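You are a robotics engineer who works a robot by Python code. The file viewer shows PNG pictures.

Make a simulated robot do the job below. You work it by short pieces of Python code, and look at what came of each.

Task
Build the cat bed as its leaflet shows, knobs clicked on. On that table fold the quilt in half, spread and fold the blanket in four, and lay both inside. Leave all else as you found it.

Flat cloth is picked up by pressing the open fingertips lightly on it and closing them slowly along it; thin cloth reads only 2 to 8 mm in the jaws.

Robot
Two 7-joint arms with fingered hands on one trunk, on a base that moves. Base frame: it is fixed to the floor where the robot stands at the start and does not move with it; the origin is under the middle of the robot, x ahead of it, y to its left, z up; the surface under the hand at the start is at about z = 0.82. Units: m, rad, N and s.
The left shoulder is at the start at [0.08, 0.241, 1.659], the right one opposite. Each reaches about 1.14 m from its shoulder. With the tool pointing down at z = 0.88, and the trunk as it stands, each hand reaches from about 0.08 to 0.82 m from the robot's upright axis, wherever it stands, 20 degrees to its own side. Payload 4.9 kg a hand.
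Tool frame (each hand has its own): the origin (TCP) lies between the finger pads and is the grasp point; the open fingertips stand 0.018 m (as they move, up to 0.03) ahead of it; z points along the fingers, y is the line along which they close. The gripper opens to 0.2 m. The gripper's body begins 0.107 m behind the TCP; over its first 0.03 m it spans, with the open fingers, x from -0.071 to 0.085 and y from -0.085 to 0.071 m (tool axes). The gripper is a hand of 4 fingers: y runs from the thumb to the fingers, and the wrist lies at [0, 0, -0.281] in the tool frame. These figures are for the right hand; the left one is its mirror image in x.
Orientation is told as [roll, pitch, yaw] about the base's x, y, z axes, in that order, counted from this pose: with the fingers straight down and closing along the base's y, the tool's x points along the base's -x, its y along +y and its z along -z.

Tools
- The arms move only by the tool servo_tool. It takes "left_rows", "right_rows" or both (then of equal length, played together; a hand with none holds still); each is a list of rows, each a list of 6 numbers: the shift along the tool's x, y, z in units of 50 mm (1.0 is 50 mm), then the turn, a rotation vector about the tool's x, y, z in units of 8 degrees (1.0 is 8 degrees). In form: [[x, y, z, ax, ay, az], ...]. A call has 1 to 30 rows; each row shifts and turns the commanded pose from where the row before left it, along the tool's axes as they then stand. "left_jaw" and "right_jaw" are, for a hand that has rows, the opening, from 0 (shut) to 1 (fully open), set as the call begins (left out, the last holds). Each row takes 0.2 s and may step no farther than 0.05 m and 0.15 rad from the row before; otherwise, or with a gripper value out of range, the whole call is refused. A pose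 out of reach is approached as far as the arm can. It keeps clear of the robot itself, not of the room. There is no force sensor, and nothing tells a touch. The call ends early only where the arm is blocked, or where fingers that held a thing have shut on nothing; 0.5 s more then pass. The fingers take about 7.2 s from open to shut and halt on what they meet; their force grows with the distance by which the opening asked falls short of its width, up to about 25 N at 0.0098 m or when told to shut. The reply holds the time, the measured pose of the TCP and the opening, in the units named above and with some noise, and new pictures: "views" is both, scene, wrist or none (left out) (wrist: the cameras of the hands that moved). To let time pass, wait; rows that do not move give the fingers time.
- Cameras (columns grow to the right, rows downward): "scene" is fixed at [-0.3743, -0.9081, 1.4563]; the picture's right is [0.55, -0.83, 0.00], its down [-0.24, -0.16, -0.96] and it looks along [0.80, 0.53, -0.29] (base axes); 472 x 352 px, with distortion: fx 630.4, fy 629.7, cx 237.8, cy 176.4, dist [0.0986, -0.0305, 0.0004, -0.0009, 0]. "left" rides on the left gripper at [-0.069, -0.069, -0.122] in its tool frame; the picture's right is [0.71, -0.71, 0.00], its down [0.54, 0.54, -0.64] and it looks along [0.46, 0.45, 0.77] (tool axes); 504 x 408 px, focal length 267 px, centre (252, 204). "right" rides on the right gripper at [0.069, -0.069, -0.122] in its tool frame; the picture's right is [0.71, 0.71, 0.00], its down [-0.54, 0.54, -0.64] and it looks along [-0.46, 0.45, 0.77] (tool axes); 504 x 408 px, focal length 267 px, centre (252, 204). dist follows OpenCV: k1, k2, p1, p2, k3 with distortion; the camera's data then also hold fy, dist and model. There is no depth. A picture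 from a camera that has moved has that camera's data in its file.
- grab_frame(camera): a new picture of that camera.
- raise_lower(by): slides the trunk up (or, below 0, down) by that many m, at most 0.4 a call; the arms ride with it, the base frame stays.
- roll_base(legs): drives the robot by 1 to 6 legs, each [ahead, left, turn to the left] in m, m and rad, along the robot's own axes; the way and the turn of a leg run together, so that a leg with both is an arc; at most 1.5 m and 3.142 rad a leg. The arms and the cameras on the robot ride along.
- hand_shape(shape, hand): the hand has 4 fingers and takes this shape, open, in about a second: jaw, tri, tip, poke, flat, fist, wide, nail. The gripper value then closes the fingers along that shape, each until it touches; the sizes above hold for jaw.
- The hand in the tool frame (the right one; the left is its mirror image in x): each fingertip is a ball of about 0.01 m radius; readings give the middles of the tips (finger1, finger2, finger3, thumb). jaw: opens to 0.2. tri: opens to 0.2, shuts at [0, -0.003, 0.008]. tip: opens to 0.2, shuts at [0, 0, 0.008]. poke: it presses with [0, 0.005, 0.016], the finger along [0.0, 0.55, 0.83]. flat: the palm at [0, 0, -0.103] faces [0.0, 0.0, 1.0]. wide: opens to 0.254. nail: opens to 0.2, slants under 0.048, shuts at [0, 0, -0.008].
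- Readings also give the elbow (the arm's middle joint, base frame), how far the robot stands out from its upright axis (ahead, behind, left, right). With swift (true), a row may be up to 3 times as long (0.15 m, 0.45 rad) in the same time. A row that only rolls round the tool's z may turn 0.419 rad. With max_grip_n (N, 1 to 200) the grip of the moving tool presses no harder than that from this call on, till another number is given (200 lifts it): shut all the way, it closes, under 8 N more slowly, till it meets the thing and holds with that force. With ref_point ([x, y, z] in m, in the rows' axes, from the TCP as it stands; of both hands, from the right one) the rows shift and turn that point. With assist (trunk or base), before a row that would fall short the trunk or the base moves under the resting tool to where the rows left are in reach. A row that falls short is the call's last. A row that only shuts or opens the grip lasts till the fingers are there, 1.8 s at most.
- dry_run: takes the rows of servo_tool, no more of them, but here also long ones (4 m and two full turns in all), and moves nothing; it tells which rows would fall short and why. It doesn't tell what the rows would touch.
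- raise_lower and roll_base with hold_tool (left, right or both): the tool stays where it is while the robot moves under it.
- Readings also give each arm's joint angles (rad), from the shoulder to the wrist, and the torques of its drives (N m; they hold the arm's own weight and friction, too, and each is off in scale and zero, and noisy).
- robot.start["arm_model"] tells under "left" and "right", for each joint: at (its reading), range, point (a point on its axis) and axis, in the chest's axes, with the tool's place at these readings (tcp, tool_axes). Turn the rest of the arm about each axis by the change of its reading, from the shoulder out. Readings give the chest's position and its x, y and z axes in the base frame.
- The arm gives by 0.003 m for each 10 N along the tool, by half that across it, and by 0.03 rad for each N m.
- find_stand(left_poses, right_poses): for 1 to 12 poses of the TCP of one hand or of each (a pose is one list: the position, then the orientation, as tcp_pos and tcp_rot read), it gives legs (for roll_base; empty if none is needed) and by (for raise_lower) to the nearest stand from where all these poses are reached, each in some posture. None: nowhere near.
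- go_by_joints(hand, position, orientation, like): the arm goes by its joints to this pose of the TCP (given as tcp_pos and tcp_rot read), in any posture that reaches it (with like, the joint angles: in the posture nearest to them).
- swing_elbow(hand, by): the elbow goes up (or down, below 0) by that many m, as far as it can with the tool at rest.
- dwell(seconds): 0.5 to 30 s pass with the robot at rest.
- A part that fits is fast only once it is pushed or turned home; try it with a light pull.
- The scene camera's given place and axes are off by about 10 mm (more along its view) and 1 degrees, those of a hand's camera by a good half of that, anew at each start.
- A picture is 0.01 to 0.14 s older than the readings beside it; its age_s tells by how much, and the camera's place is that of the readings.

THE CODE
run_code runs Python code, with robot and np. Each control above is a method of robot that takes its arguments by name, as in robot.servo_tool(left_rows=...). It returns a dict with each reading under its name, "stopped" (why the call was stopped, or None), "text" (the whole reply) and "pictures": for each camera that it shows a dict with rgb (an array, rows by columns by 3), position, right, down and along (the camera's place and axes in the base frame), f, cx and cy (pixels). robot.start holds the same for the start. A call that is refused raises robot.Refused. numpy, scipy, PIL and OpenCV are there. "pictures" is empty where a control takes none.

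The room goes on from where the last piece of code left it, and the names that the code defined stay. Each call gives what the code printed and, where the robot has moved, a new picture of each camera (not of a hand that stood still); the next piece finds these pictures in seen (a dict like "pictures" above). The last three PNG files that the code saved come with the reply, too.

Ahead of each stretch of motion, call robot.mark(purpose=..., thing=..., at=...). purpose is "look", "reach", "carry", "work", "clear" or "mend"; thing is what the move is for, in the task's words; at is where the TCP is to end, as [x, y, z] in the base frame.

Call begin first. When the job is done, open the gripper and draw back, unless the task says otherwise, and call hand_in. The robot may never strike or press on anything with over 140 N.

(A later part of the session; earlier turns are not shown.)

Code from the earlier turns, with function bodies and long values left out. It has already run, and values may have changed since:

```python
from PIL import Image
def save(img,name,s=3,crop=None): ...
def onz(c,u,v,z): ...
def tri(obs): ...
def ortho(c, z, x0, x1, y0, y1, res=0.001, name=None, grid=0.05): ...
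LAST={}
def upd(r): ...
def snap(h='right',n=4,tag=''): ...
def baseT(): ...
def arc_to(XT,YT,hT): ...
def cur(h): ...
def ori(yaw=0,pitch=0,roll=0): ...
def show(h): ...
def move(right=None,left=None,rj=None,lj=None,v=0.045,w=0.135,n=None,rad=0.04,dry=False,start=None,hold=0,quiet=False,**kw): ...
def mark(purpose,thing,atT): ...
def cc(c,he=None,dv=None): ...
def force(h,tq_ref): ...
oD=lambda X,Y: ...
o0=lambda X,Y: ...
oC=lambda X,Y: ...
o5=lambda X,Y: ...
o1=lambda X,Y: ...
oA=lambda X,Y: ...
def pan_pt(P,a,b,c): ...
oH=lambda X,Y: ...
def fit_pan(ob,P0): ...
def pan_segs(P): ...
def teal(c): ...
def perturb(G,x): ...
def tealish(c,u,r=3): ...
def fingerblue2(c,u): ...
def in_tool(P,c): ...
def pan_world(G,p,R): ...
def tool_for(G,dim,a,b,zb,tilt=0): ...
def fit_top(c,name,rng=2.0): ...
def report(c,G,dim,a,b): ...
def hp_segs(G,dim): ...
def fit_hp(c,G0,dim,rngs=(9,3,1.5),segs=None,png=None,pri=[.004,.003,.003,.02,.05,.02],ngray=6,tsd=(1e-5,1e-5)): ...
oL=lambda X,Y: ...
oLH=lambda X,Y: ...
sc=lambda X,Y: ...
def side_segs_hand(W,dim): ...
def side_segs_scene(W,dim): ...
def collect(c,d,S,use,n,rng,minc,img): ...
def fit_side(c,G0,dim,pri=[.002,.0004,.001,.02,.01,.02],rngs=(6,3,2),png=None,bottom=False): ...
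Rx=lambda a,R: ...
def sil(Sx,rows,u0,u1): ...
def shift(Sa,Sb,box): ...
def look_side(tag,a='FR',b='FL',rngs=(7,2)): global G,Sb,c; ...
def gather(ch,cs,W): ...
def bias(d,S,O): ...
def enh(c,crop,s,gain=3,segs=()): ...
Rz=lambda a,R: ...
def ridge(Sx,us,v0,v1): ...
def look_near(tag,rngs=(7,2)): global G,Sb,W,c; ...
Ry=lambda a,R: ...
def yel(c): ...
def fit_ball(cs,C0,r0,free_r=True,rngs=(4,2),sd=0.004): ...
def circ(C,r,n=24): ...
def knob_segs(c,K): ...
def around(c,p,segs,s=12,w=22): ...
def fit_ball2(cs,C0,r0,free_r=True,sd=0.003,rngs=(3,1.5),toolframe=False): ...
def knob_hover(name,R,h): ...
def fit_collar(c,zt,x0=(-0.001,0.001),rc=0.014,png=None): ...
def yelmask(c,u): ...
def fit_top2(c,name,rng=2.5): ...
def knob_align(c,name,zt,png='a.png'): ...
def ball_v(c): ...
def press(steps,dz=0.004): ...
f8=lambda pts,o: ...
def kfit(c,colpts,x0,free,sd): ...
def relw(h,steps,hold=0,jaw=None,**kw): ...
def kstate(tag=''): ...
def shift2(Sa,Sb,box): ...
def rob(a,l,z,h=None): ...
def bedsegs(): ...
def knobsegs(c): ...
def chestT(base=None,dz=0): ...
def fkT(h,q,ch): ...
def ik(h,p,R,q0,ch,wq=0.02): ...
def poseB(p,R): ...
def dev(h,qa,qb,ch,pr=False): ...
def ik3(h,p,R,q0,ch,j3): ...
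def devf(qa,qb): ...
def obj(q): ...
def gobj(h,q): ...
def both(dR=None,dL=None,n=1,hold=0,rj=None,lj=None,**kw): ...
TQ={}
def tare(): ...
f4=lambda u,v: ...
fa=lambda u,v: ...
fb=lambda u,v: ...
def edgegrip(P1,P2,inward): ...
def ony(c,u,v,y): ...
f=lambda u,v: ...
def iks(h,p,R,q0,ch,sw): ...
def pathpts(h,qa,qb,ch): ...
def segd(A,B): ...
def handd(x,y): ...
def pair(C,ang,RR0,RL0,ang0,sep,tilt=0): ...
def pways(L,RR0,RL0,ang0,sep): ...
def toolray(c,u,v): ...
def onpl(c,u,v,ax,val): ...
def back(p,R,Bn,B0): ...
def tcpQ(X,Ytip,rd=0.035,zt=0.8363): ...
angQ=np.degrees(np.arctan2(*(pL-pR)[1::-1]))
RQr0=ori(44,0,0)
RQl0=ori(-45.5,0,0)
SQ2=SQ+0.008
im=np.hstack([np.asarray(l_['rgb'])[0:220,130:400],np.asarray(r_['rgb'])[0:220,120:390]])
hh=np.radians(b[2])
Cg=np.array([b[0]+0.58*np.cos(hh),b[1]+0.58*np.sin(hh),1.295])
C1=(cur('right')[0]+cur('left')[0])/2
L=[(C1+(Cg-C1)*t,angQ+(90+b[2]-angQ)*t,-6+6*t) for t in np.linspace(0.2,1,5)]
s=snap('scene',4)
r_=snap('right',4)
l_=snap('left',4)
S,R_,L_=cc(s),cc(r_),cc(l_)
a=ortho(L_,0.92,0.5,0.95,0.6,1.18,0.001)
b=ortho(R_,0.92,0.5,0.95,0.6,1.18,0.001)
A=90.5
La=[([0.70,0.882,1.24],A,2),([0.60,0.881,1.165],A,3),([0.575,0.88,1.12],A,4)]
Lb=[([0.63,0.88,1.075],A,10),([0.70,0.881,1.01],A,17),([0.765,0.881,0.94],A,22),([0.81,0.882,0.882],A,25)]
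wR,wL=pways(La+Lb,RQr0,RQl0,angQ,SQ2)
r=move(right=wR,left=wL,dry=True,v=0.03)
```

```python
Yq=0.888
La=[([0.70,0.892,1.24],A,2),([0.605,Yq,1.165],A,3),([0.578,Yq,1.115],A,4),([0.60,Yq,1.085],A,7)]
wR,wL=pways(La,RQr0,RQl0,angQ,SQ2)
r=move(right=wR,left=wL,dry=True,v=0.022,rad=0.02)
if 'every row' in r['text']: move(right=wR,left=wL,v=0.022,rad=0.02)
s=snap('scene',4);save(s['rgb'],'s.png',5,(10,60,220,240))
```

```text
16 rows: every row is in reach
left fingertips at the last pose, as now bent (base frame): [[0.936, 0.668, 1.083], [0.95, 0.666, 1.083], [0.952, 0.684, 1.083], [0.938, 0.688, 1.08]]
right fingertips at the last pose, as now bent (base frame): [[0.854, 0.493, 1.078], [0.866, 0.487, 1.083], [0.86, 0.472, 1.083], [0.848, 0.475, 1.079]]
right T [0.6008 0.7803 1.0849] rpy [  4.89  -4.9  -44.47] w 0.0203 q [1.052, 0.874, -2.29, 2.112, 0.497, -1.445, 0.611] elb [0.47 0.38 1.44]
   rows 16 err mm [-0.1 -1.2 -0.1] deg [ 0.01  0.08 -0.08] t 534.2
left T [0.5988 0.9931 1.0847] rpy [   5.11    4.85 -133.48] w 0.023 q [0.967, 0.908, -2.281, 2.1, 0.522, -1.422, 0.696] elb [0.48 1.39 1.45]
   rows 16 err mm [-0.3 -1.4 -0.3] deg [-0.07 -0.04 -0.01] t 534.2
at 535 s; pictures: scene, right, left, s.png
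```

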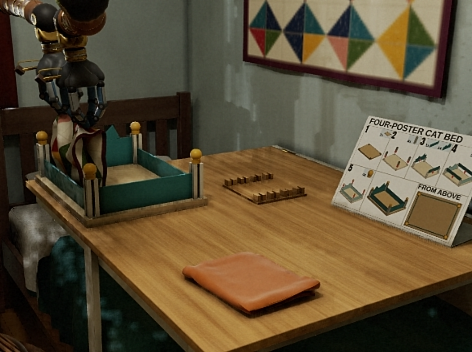

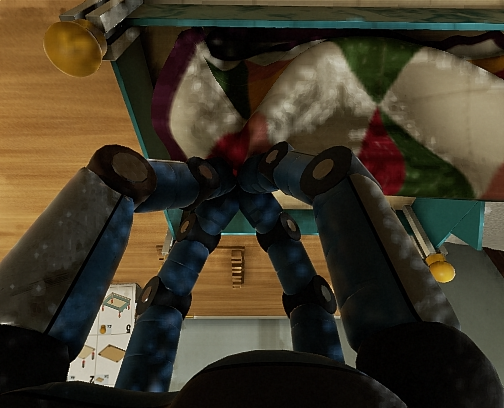

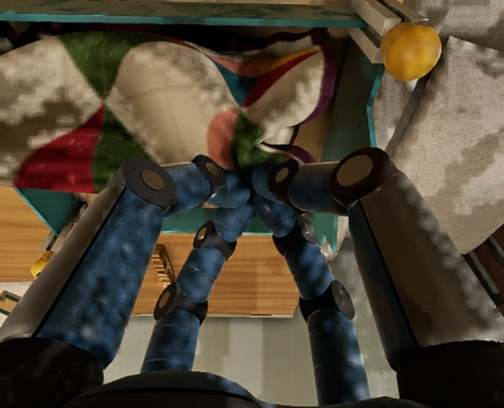

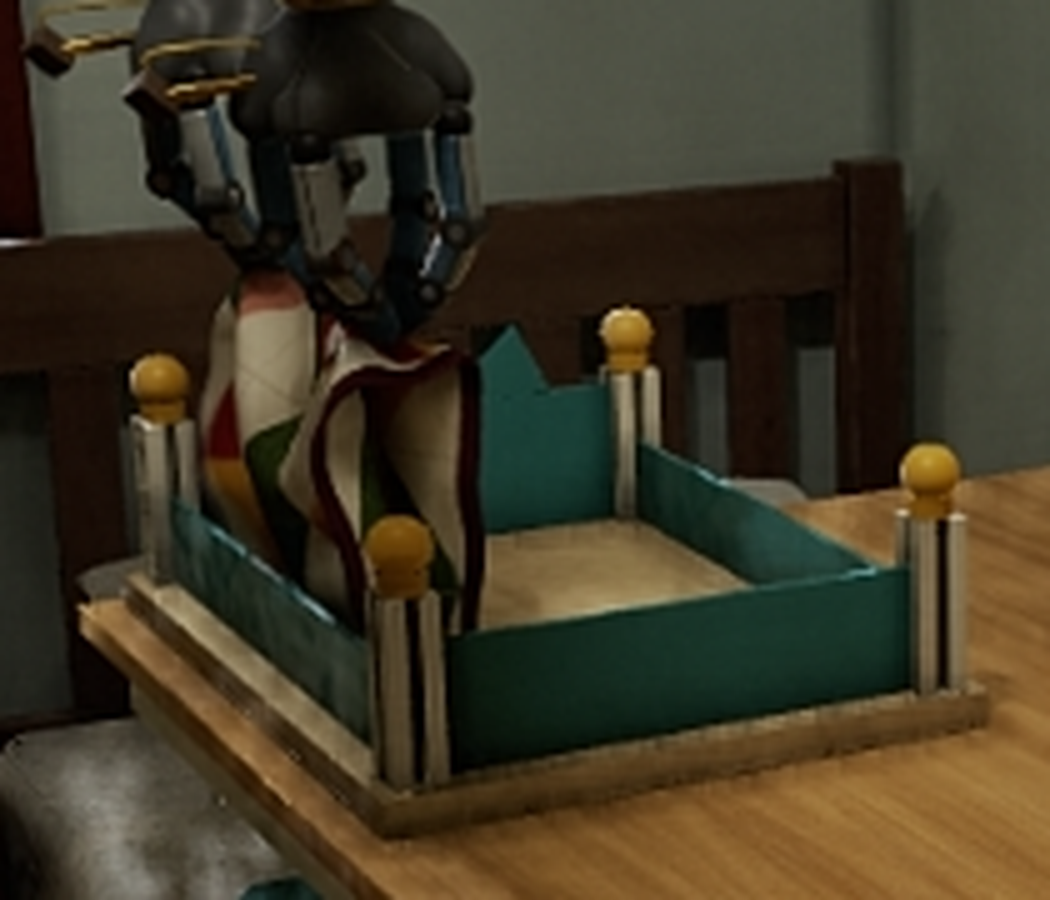

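```python
r_=snap('right',6);l_=snap('left',6)
g=lambda a:(255*(np.asarray(a)/255.)**0.55)
im=np.vstack([g(r_['rgb'])[0:130,120:504],g(l_['rgb'])[0:130,0:384]]);save(im,'h.png',4)
```

```text
at 535 s; pictures: h.png
```

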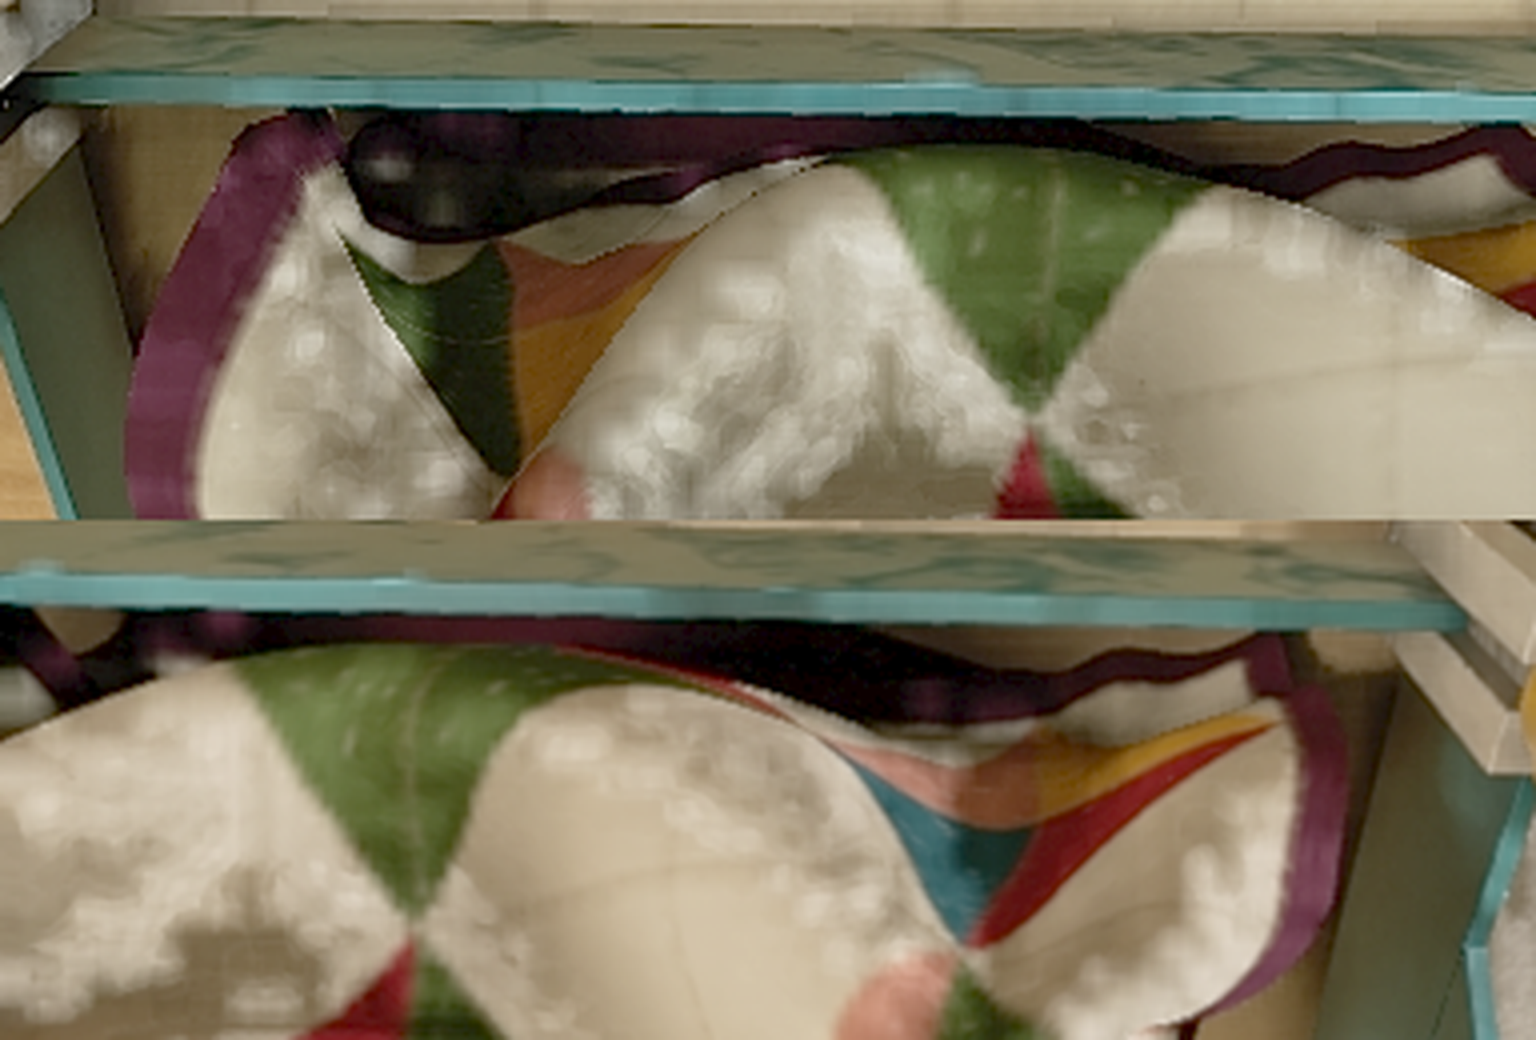

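```python
Lb=[([0.612,Yq,1.063],A,9),([0.66,Yq-.001,1.035],A,14),([0.715,Yq-.002,0.992],A,18),([0.755,Yq-.003,0.952],A,21)]
wR,wL=pways(Lb,RQr0,RQl0,angQ,SQ2)
r=move(right=wR,left=wL,dry=True,v=0.02,rad=0.02)
if 'every row' in r['text']: move(right=wR,left=wL,v=0.02,rad=0.02)
s=snap('scene',4);save(s['rgb'],'s.png',5,(10,60,220,240))
```

```text
13 rows: every row is in reach
left fingertips at the last pose, as now bent (base frame): [[1.078, 0.605, 0.949], [1.091, 0.603, 0.953], [1.094, 0.621, 0.951], [1.081, 0.625, 0.945]]
right fingertips at the last pose, as now bent (base frame): [[0.998, 0.429, 0.944], [1.008, 0.424, 0.951], [1.003, 0.409, 0.952], [0.991, 0.411, 0.944]]
right T [0.7555 0.7788 0.9519] rpy [ 15.18 -14.75 -46.13] w 0.0203 q [0.89, 0.756, -2.19, 1.583, 0.258, -1.056, 0.555] elb [0.49 0.45 1.4 ]
   rows 13 err mm [-0.5  0.3 -0.1] deg [ 0.06 -0.05  0.05] t 538.0
left T [0.754  0.9913 0.9521] rpy [  15.25   14.22 -131.85] w 0.0226 q [0.799, 0.78, -2.18, 1.566, 0.288, -1.056, 0.632] elb [0.5  1.32 1.41]
   rows 13 err mm [-0.1 -0.2  0.1] deg [-0.09  0.26 -0.1 ] t 538.0
at 538 s; pictures: scene, right, left, s.png
```

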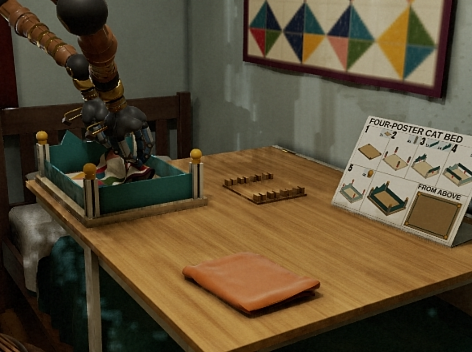

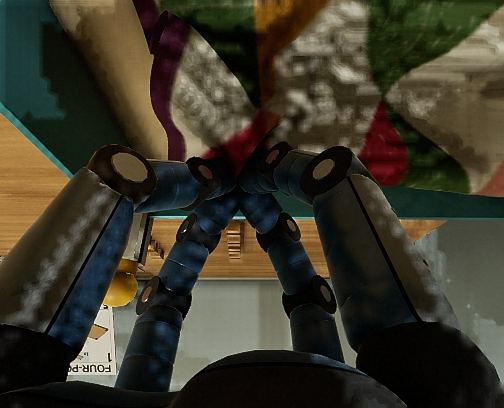

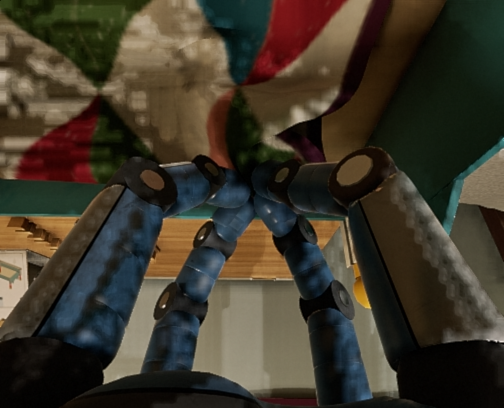

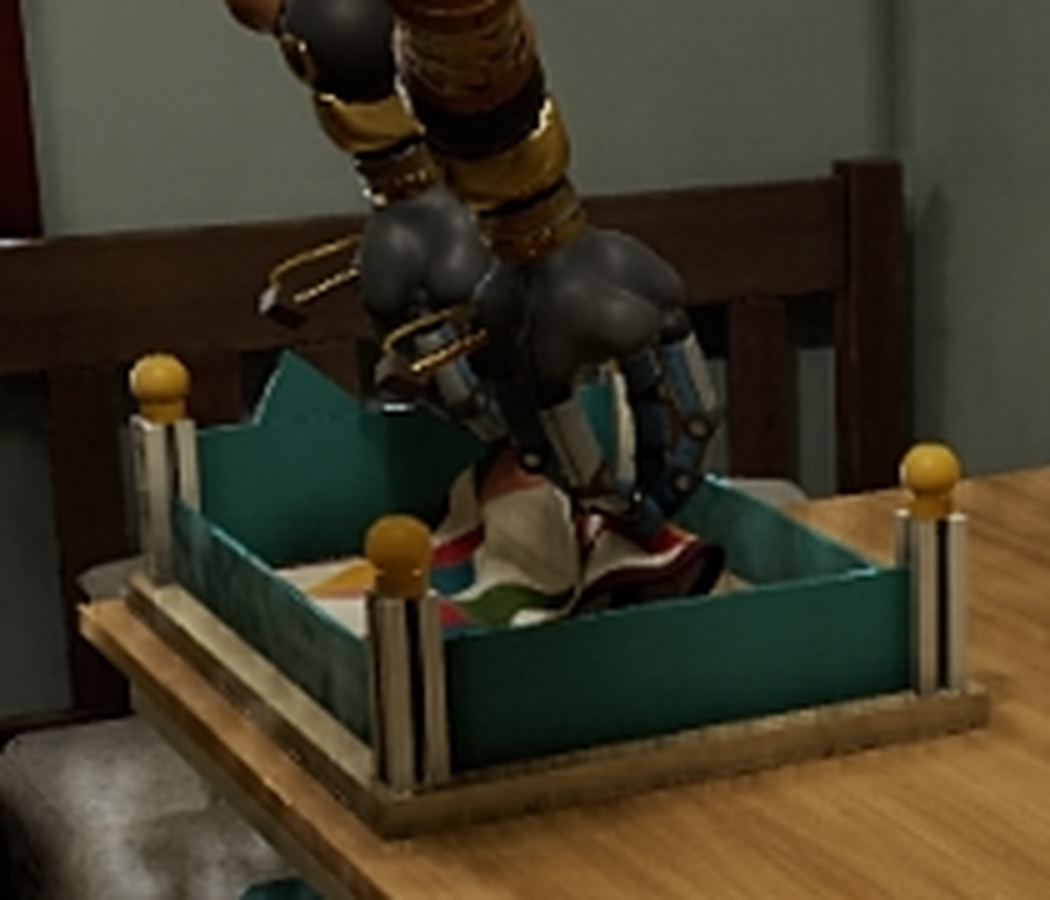

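```python
Lb=[([0.79,Yq-.003,0.918],A,25),([0.815,Yq-.003,0.888],A,30)]
wR,wL=pways(Lb,RQr0,RQl0,angQ,SQ2+0.01)
r=move(right=wR,left=wL,dry=True,v=0.018,rad=0.02)
if 'every row' in r['text']: move(right=wR,left=wL,v=0.018,rad=0.02)
s=snap('scene',4);save(s['rgb'],'s.png',5,(10,60,220,240))
r_=snap('right',4);l_=snap('left',4)
save(np.hstack([g(r_['rgb']),g(l_['rgb'])]),'h.png',1.5)
```

```text
7 rows: every row is in reach
left fingertips at the last pose, as now bent (base frame): [[1.136, 0.585, 0.885], [1.149, 0.584, 0.89], [1.152, 0.602, 0.888], [1.14, 0.605, 0.88]]
right fingertips at the last pose, as now bent (base frame): [[1.052, 0.4, 0.88], [1.063, 0.395, 0.888], [1.056, 0.38, 0.889], [1.046, 0.382, 0.879]]
right T [0.8155 0.7731 0.8884] rpy [ 21.81 -20.65 -48.09] w 0.0203 q [0.792, 0.644, -2.098, 1.272, 0.04, -0.833, 0.614] elb [0.48 0.5  1.37]
   rows 7 err mm [-0.4 -0.4  0.4] deg [-0.05  0.31  0.1 ] t 539.9
left T [0.8145 0.9965 0.8884] rpy [  22.32   20.55 -129.65] w 0.0226 q [0.691, 0.67, -2.1, 1.25, 0.054, -0.845, 0.716] elb [0.49 1.27 1.38]
   rows 7 err mm [ 0.5 -0.   0.4] deg [ 0.22  0.03 -0.  ] t 539.9
at 540 s; pictures: scene, right, left, s.png, h.png
```

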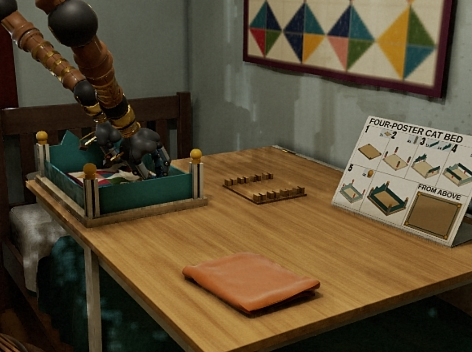

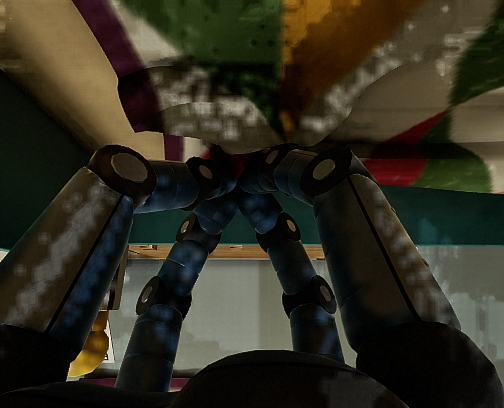

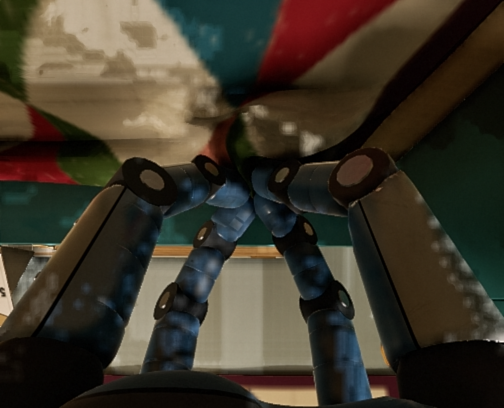

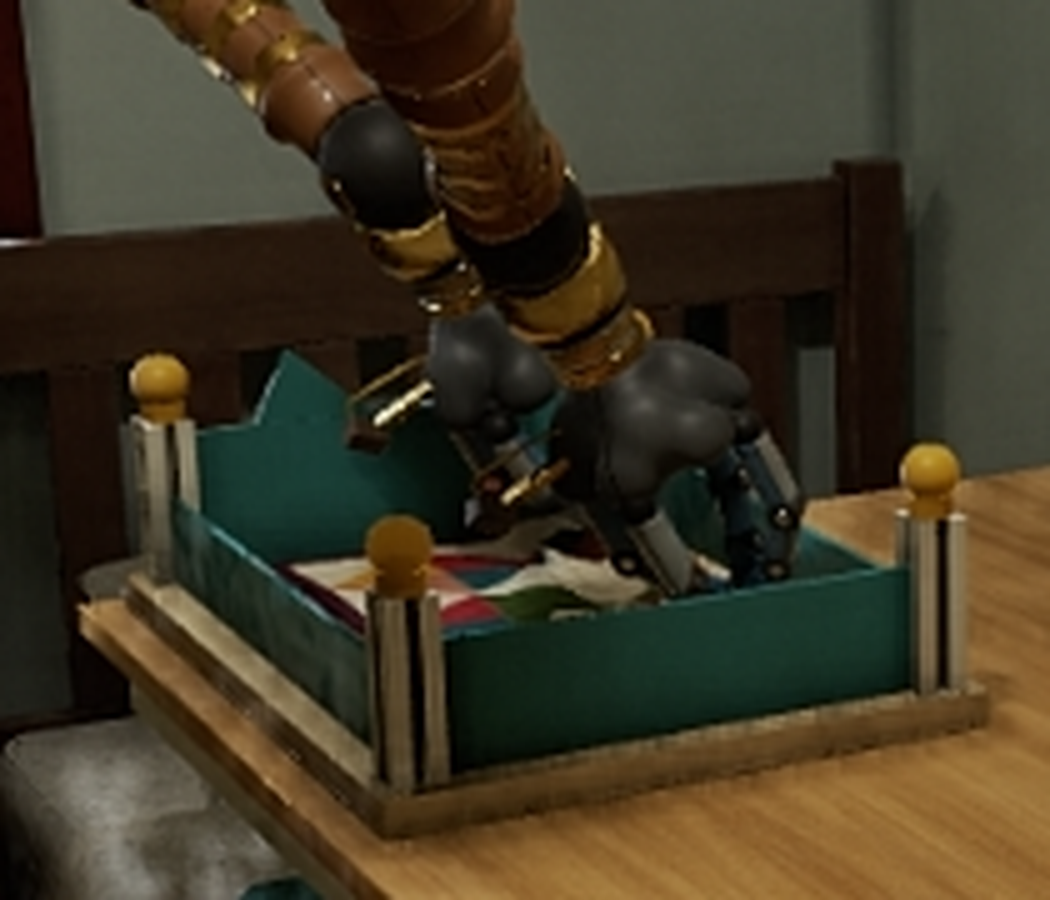

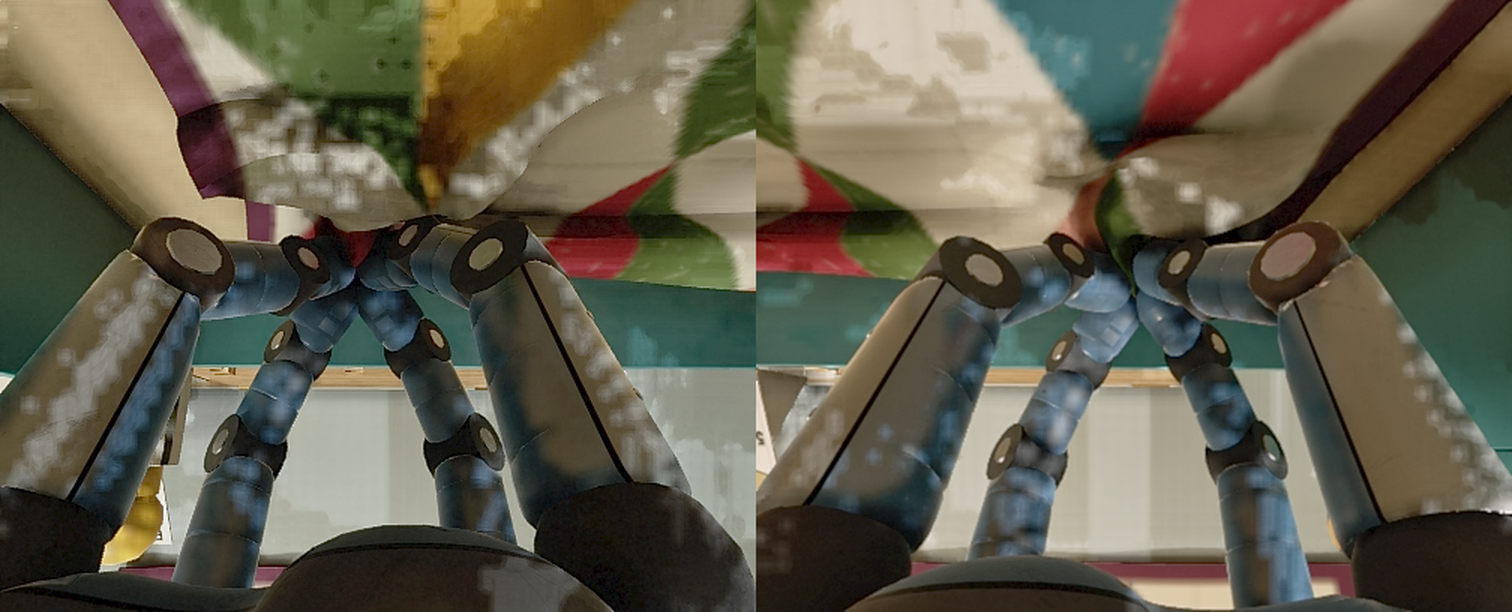

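```python
S=cc(s)
for z in(0.848,0.856,0.865):print(z,[onz(S,10+u/5-.4,60+v/5-.4,z).round(3).tolist() for u,v in((282,568),(362,632))])
R_,L_=cc(r_),cc(l_)
print('crease R',[onz(R_,440,190,z).round(3).tolist() for z in(0.85,0.86,0.87)]);print('crease L',[onz(L_,40,182,z).round(3).tolist() for z in(0.85,0.86,0.87)])
print('right edge',[onz(R_,u,v,0.85).round(3).tolist() for u,v in((72,0),(118,78),(163,150))]);print('left edge',[onz(L_,u,v,0.85).round(3).tolist() for u,v in((490,10),(365,140))])
```

```text
0.848 [[0.618, 1.075, 0.848], [0.618, 0.914, 0.848]]
0.856 [[0.61, 1.049, 0.856], [0.611, 0.89, 0.856]]
0.865 [[0.602, 1.019, 0.865], [0.602, 0.863, 0.865]]
crease R [[0.892, 0.958, 0.85], [0.869, 0.939, 0.86], [0.846, 0.92, 0.87]]
crease L [[0.882, 0.816, 0.85], [0.86, 0.834, 0.86], [0.838, 0.853, 0.87]]
right edge [[0.733, 0.719, 0.85], [0.766, 0.72, 0.85], [0.828, 0.722, 0.85]]
left edge [[0.732, 1.078, 0.85], [0.812, 1.068, 0.85]]
at 540 s; pictures: none, as the robot has not moved
```

```python
mark('clear','quilt',[0.76,0.76,1.06])
both([0.003,-0.014,0.003],[0.003,0.012,0.003],n=6,hold=3,rj=0.062,lj=0.062)
pR,RR=cur('right');pL,RL=cur('left')
wR=[(pR+[-0.012,0,0.05],RR),(np.array([0.72,0.76,1.10]),Ry(8,ori(-45,0,0)))];wL=[(pL+[-0.012,0,0.05],RL),(np.array([0.72,1.0,1.10]),Ry(8,ori(-135,0,0)))]
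r=move(right=wR,left=wL,dry=True,v=0.035)
if 'every row' in r['text']: move(right=wR,left=wL,v=0.035)
s=snap('scene',4);save(s['rgb'],'s.png',5,(10,60,220,240))
r_=snap('right',4);l_=snap('left',4)
a=ortho(cc(l_),0.85,0.52,0.93,0.62,1.15,0.0007);b=ortho(cc(r_),0.85,0.52,0.93,0.62,1.15,0.0007)
Image.fromarray(np.hstack([a,b])).save('o.png')
```

```text
right [0.8195 0.7589 0.8914] w 0.0628 F [ 5.6 -5.  12.1] tipz [0.0082 0.0083 0.0079 0.0079]
left [0.8174 1.0088 0.891 ] w 0.0628 F [-1.   1.7  9.7] tipz [0.009  0.0081 0.0079 0.0086]
9 rows: every row is in reach
left fingertips at the last pose, as now bent (base frame): [[1.018, 0.62, 1.096], [1.07, 0.597, 1.088], [1.093, 0.65, 1.088], [1.04, 0.673, 1.096]]
right fingertips at the last pose, as now bent (base frame): [[0.944, 0.453, 1.095], [0.996, 0.43, 1.087], [0.974, 0.377, 1.087], [0.921, 0.4, 1.095]]
right T [0.7186 0.7599 1.0999] rpy [ -5.35   5.14 -45.12] w 0.0628 q [0.834, 0.967, -1.948, 1.772, 1.005, -1.443, 0.326] elb [0.55 0.41 1.48]
   rows 9 err mm [-1.4 -0.1 -0.1] deg [-0.13 -0.58  0.13] t 544.0
left T [0.7188 1.0002 1.1008] rpy [  -5.37   -5.39 -134.84] w 0.062 q [0.744, 0.997, -1.946, 1.742, 1.047, -1.41, 0.36] elb [0.56 1.35 1.49]
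   rows 9 err mm [-1.2  0.2  0.8] deg [-0.03 -0.4  -0.09] t 544.0
at 544 s; pictures: scene, right, left, s.png, o.png
```

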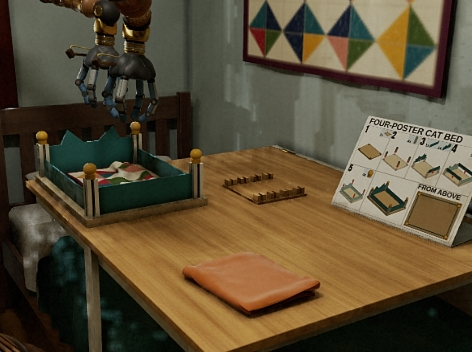

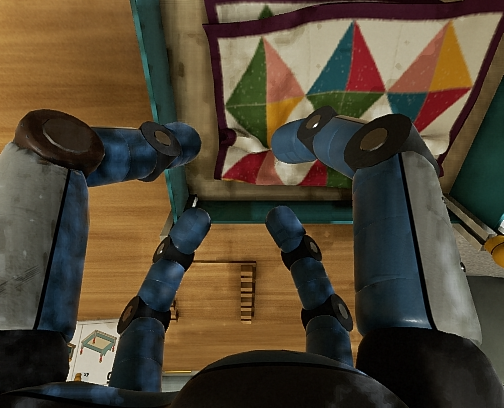

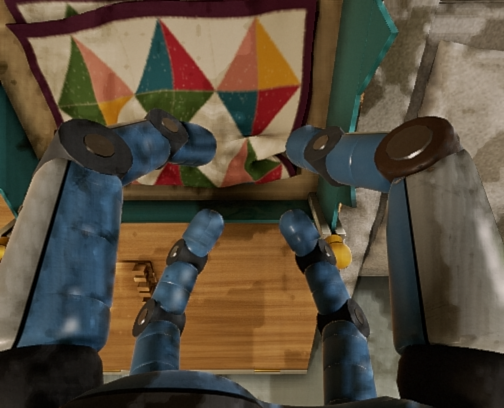

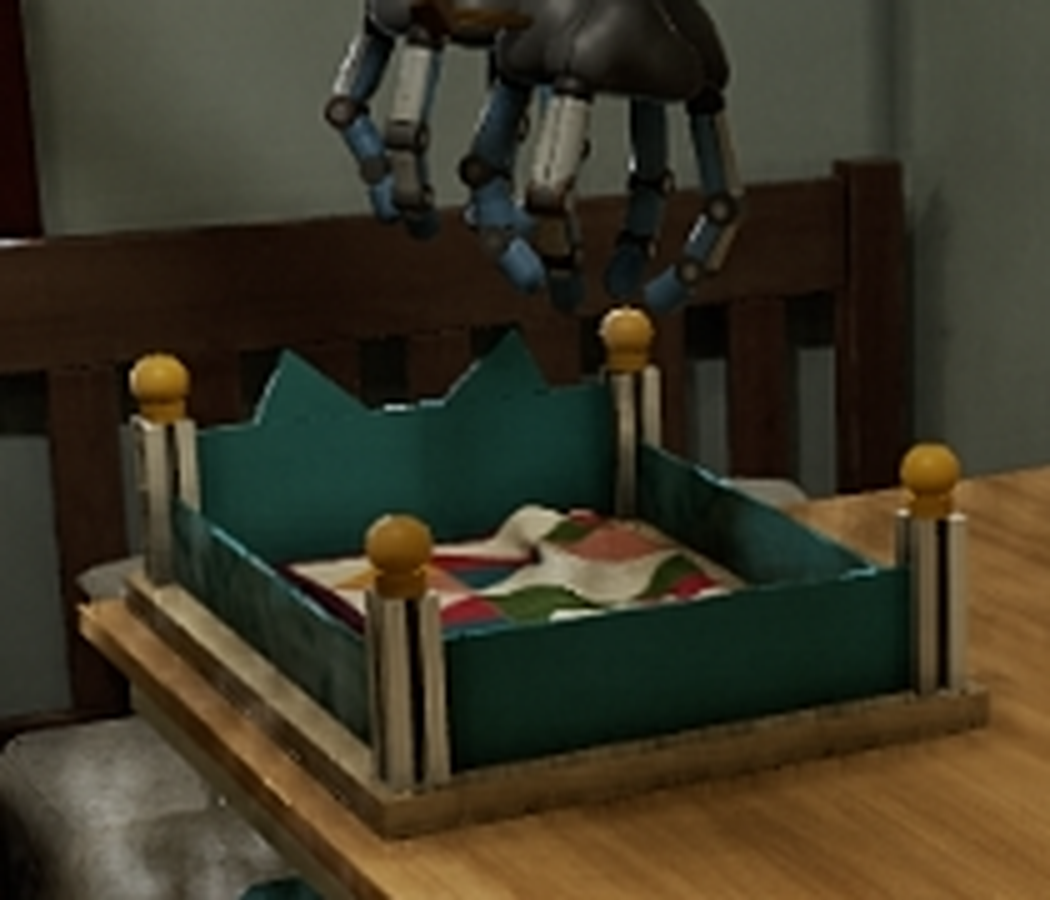

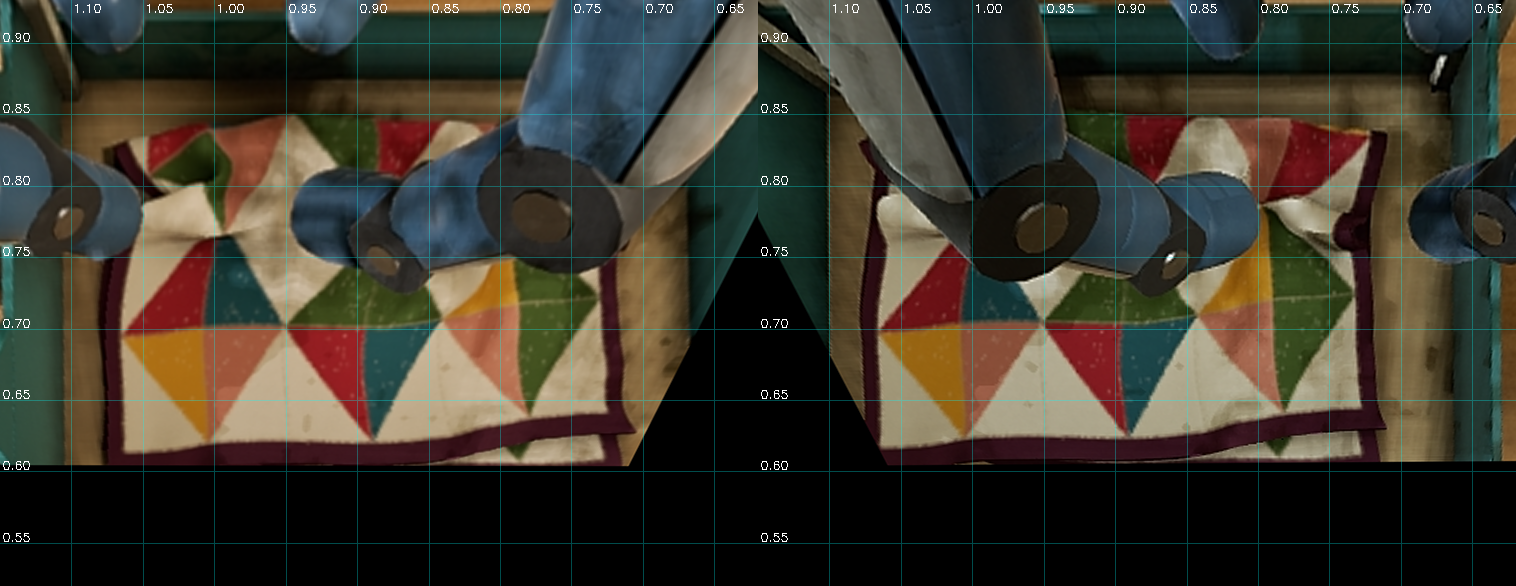

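```python
S,R_,L_=cc(s),cc(r_),cc(l_)
save(np.hstack([g(r_['rgb'])[0:210,190:504],g(l_['rgb'])[0:210,0:330]]),'h.png',2.4)
print('left crease corner',tri([(L_,299,172),(R_,441,177)]))
print('right top corner',tri([(R_,203,25),(L_,6,26)]))
print('left ridge top',tri([(S,10+530/5-.4,60+506/5-.4),(L_,268,137)]))
print('green/pink',tri([(S,10+545/5-.4,60+540/5-.4),(L_,246,138)]))
print('low green tip',tri([(R_,266,5),(L_,67,4)]),'top green tip',tri([(R_,263,35),(L_,72,35)]))
```

```text
left crease corner (array([0.82768715, 1.07535628, 0.85097571]), [0.0045, 0.0045])
right top corner (array([0.63052771, 0.71334921, 0.86058425]), [0.0009, 0.0009])
left ridge top (array([0.7639976 , 1.02036174, 0.88174691]), [0.0082, 0.0082])
green/pink (array([0.76652204, 0.99114187, 0.86605095]), [0.0041, 0.0041])
low green tip (array([0.60992215, 0.78641764, 0.84988671]), [0.0016, 0.0016]) top green tip (array([0.63975908, 0.78361403, 0.85420442]), [0.0011, 0.0011])
at 544 s; pictures: h.png
```

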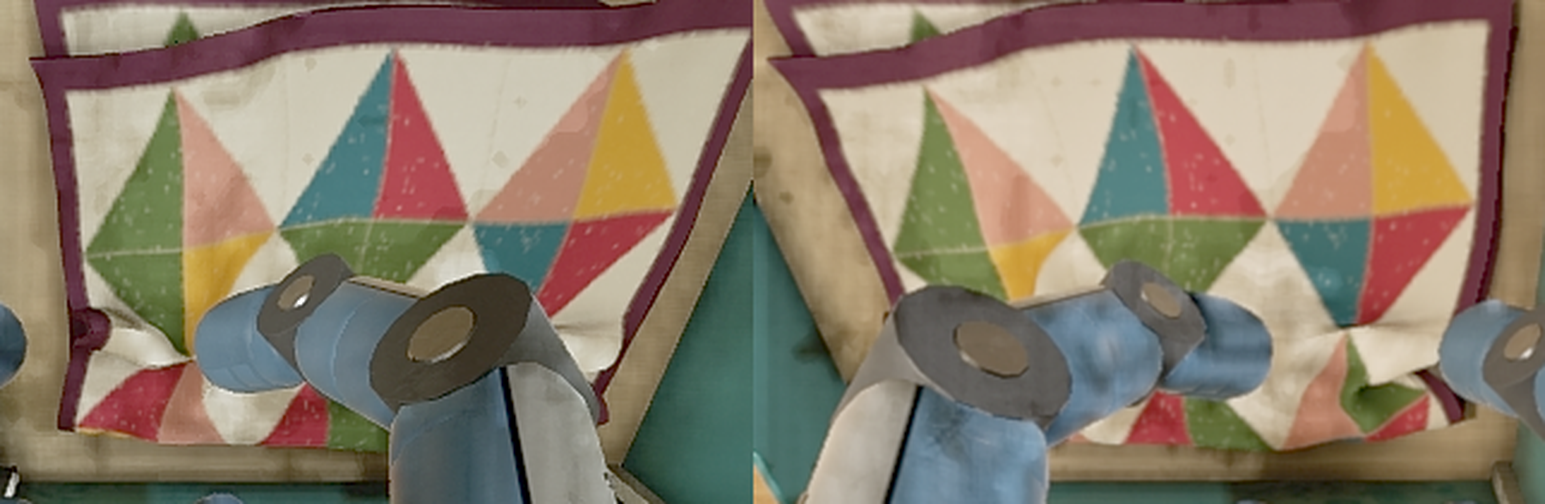

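```python
RSl=Rx(16,Ry(-30,ori(-135,0,0)));RSr=Rx(12,ori(-45,0,0));print(RSl[:,2],RSr[:,2])
mark('reach','quilt',[0.816,1.043,0.873])
r=upd(robot.raise_lower(by=-0.13));print(r['stopped'])
wL=[(np.array([0.80,1.035,0.925]),RSl),(np.array([0.816,1.043,0.884]),RSl)];wR=[(np.array([0.69,0.75,0.96]),RSr),(np.array([0.675,0.75,0.94]),RSr)]
r=move(right=wR,left=wL,dry=True,v=0.025)
if 'every row' in r['text']: move(right=wR,left=wL,v=0.025,rj=0.016,lj=0.016)
tare();r_=snap('right',4);l_=snap('left',4);save(np.hstack([g(r_['rgb']),g(l_['rgb'])]),'h.png',1.5)
```

```text
[ 0.5         0.23870895 -0.83247705] [ 0.          0.20791169 -0.9781476 ]
None
9 rows: every row is in reach
left fingertips at the last pose, as now bent (base frame): [[1.133, 0.624, 0.855], [1.176, 0.597, 0.883], [1.198, 0.648, 0.899], [1.156, 0.674, 0.871]]
right fingertips at the last pose, as now bent (base frame): [[0.9, 0.462, 0.938], [0.954, 0.439, 0.938], [0.931, 0.387, 0.926], [0.878, 0.41, 0.926]]
right T [0.6742 0.7496 0.94  ] rpy [  8.53   8.68 -44.34] w 0.0152 q [1.14, 0.915, -2.142, 1.909, 0.859, -1.185, 0.251] elb [0.45 0.36 1.32]
   rows 9 err mm [-0.8 -0.4  0. ] deg [0.15 0.17 0.02] t 548.4
left T [0.8149 1.042  0.8829] rpy [   9.86   31.97 -136.16] w 0.0156 q [0.637, 0.941, -2.206, 1.597, 0.232, -1.29, 0.728] elb [0.57 1.31 1.33]
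   rows 9 err mm [-1.1 -1.  -1.1] deg [-0.23  0.27  0.3 ] t 548.4
at 548 s; pictures: scene, right, left, h.png
```

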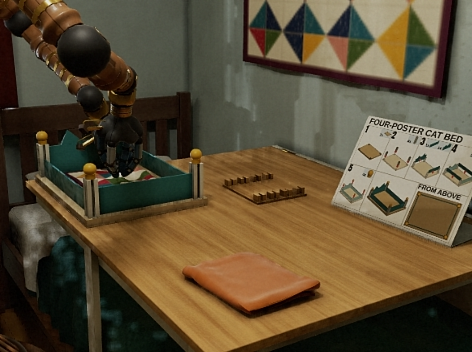

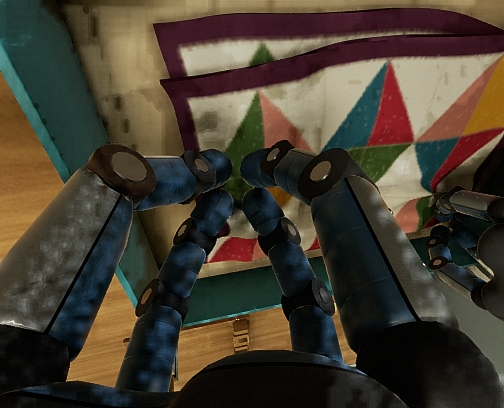

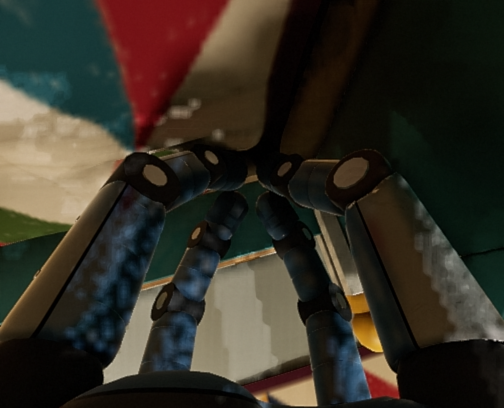

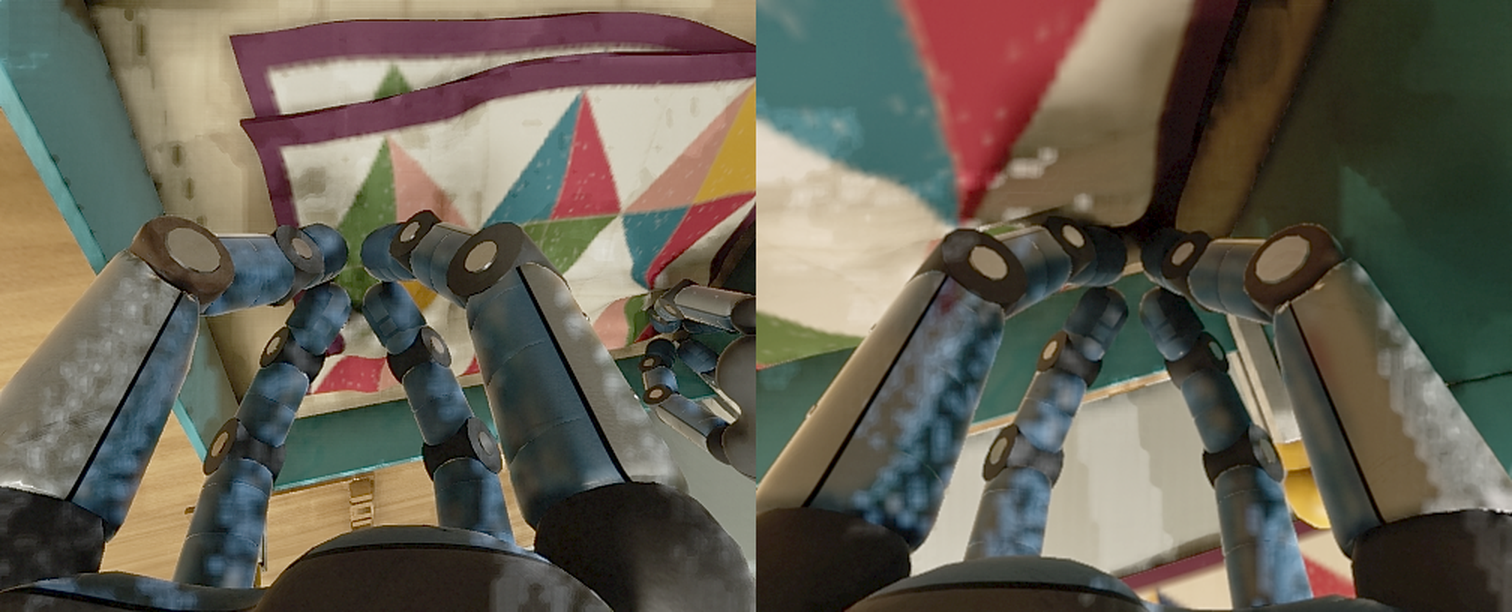

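```python
both(None,[0.001,0.001,-0.008],n=2)
for i in range(3):
    if force('left',TQ['left'])[2]>3.5: break
    both(None,[0,0,-0.002],n=1)
mark('work','quilt',cur('left')[0]+[0.024,0.002,0])
both(None,[0.024,0.002,0],n=5)
r_=snap('right',4);l_=snap('left',4);save(np.hstack([g(r_['rgb']),g(l_['rgb'])]),'h.png',1.5)
```

```text
left [0.8155 1.0426 0.8759] w 0.0156 F [-2.6 -0.6  2.8] tipz [0.0075 0.0082 0.0082 0.0074]
left [0.8153 1.0427 0.8748] w 0.016 F [-3.6 -0.2  6.8] tipz [0.0075 0.0082 0.0082 0.0074]
left [0.8395 1.0448 0.8751] w 0.016 F [-5.3 -0.7  6.8] tipz [0.0074 0.0082 0.0082 0.0074]
at 551 s; pictures: scene, left, h.png
```

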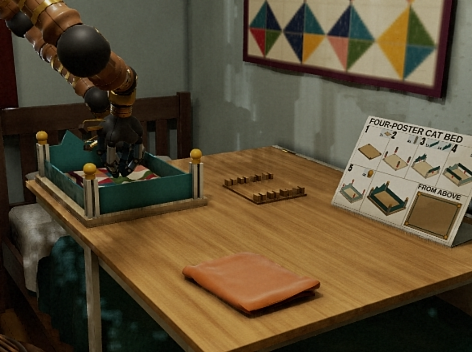

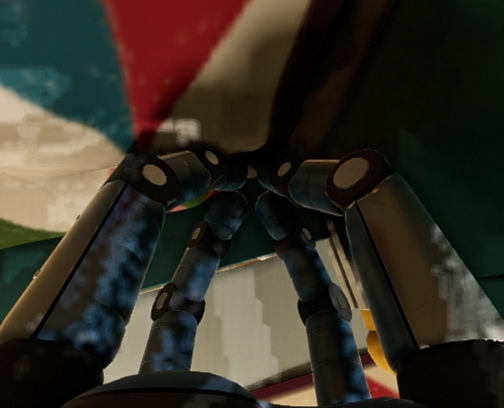

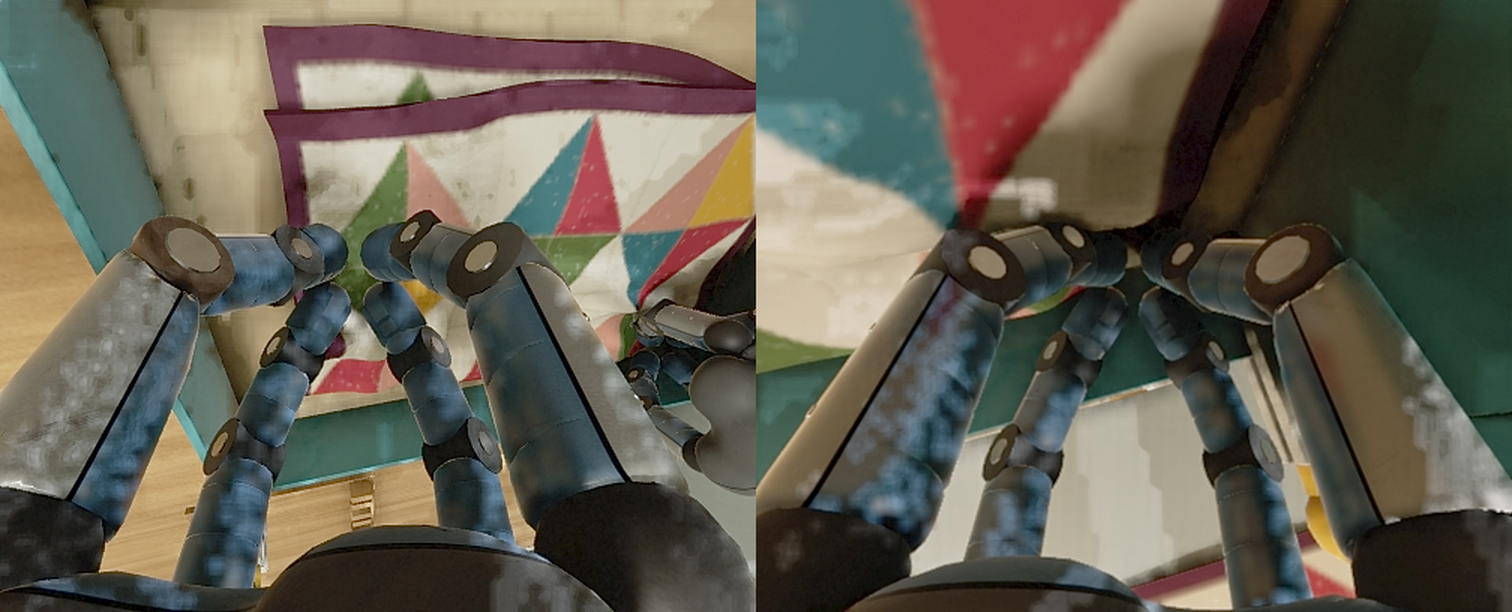

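```python
mark('reach','quilt',[0.785,1.01,0.866])
pL,RL=cur('left')
wL=[(pL+[-0.005,-0.003,0.03],RL),(np.array([0.78,1.0,0.96]),ori(-135,0,0))]
r=move(left=wL,dry=True,v=0.03)
if 'every row' in r['text']: move(left=wL,v=0.03,lj=0.075)
s=snap('scene',4);save(s['rgb'],'s.png',5,(10,60,220,240))
r_=snap('right',4);l_=snap('left',4);save(np.hstack([g(r_['rgb']),g(l_['rgb'])]),'h.png',1.5)
a=ortho(cc(l_),0.85,0.52,0.93,0.62,1.15,0.0007);b=ortho(cc(r_),0.85,0.52,0.93,0.62,1.15,0.0007)
Image.fromarray(g(np.hstack([a,b])).astype(np.uint8)).save('o.png')
```

```text
8 rows: every row is in reach
left fingertips at the last pose, as now bent (base frame): [[1.097, 0.605, 0.949], [1.119, 0.595, 0.95], [1.129, 0.618, 0.95], [1.106, 0.628, 0.95]]
left T [0.7801 1.0014 0.9571] rpy [   0.04    0.59 -135.15] w 0.0749 q [0.689, 1.025, -1.946, 1.656, 0.958, -1.3, 0.361] elb [0.58 1.34 1.37]
   rows 8 err mm [ 0.1  1.4 -2.9] deg [ 0.38 -0.44 -0.15] t 553.9
at 554 s; pictures: scene, left, s.png, h.png, o.png
```

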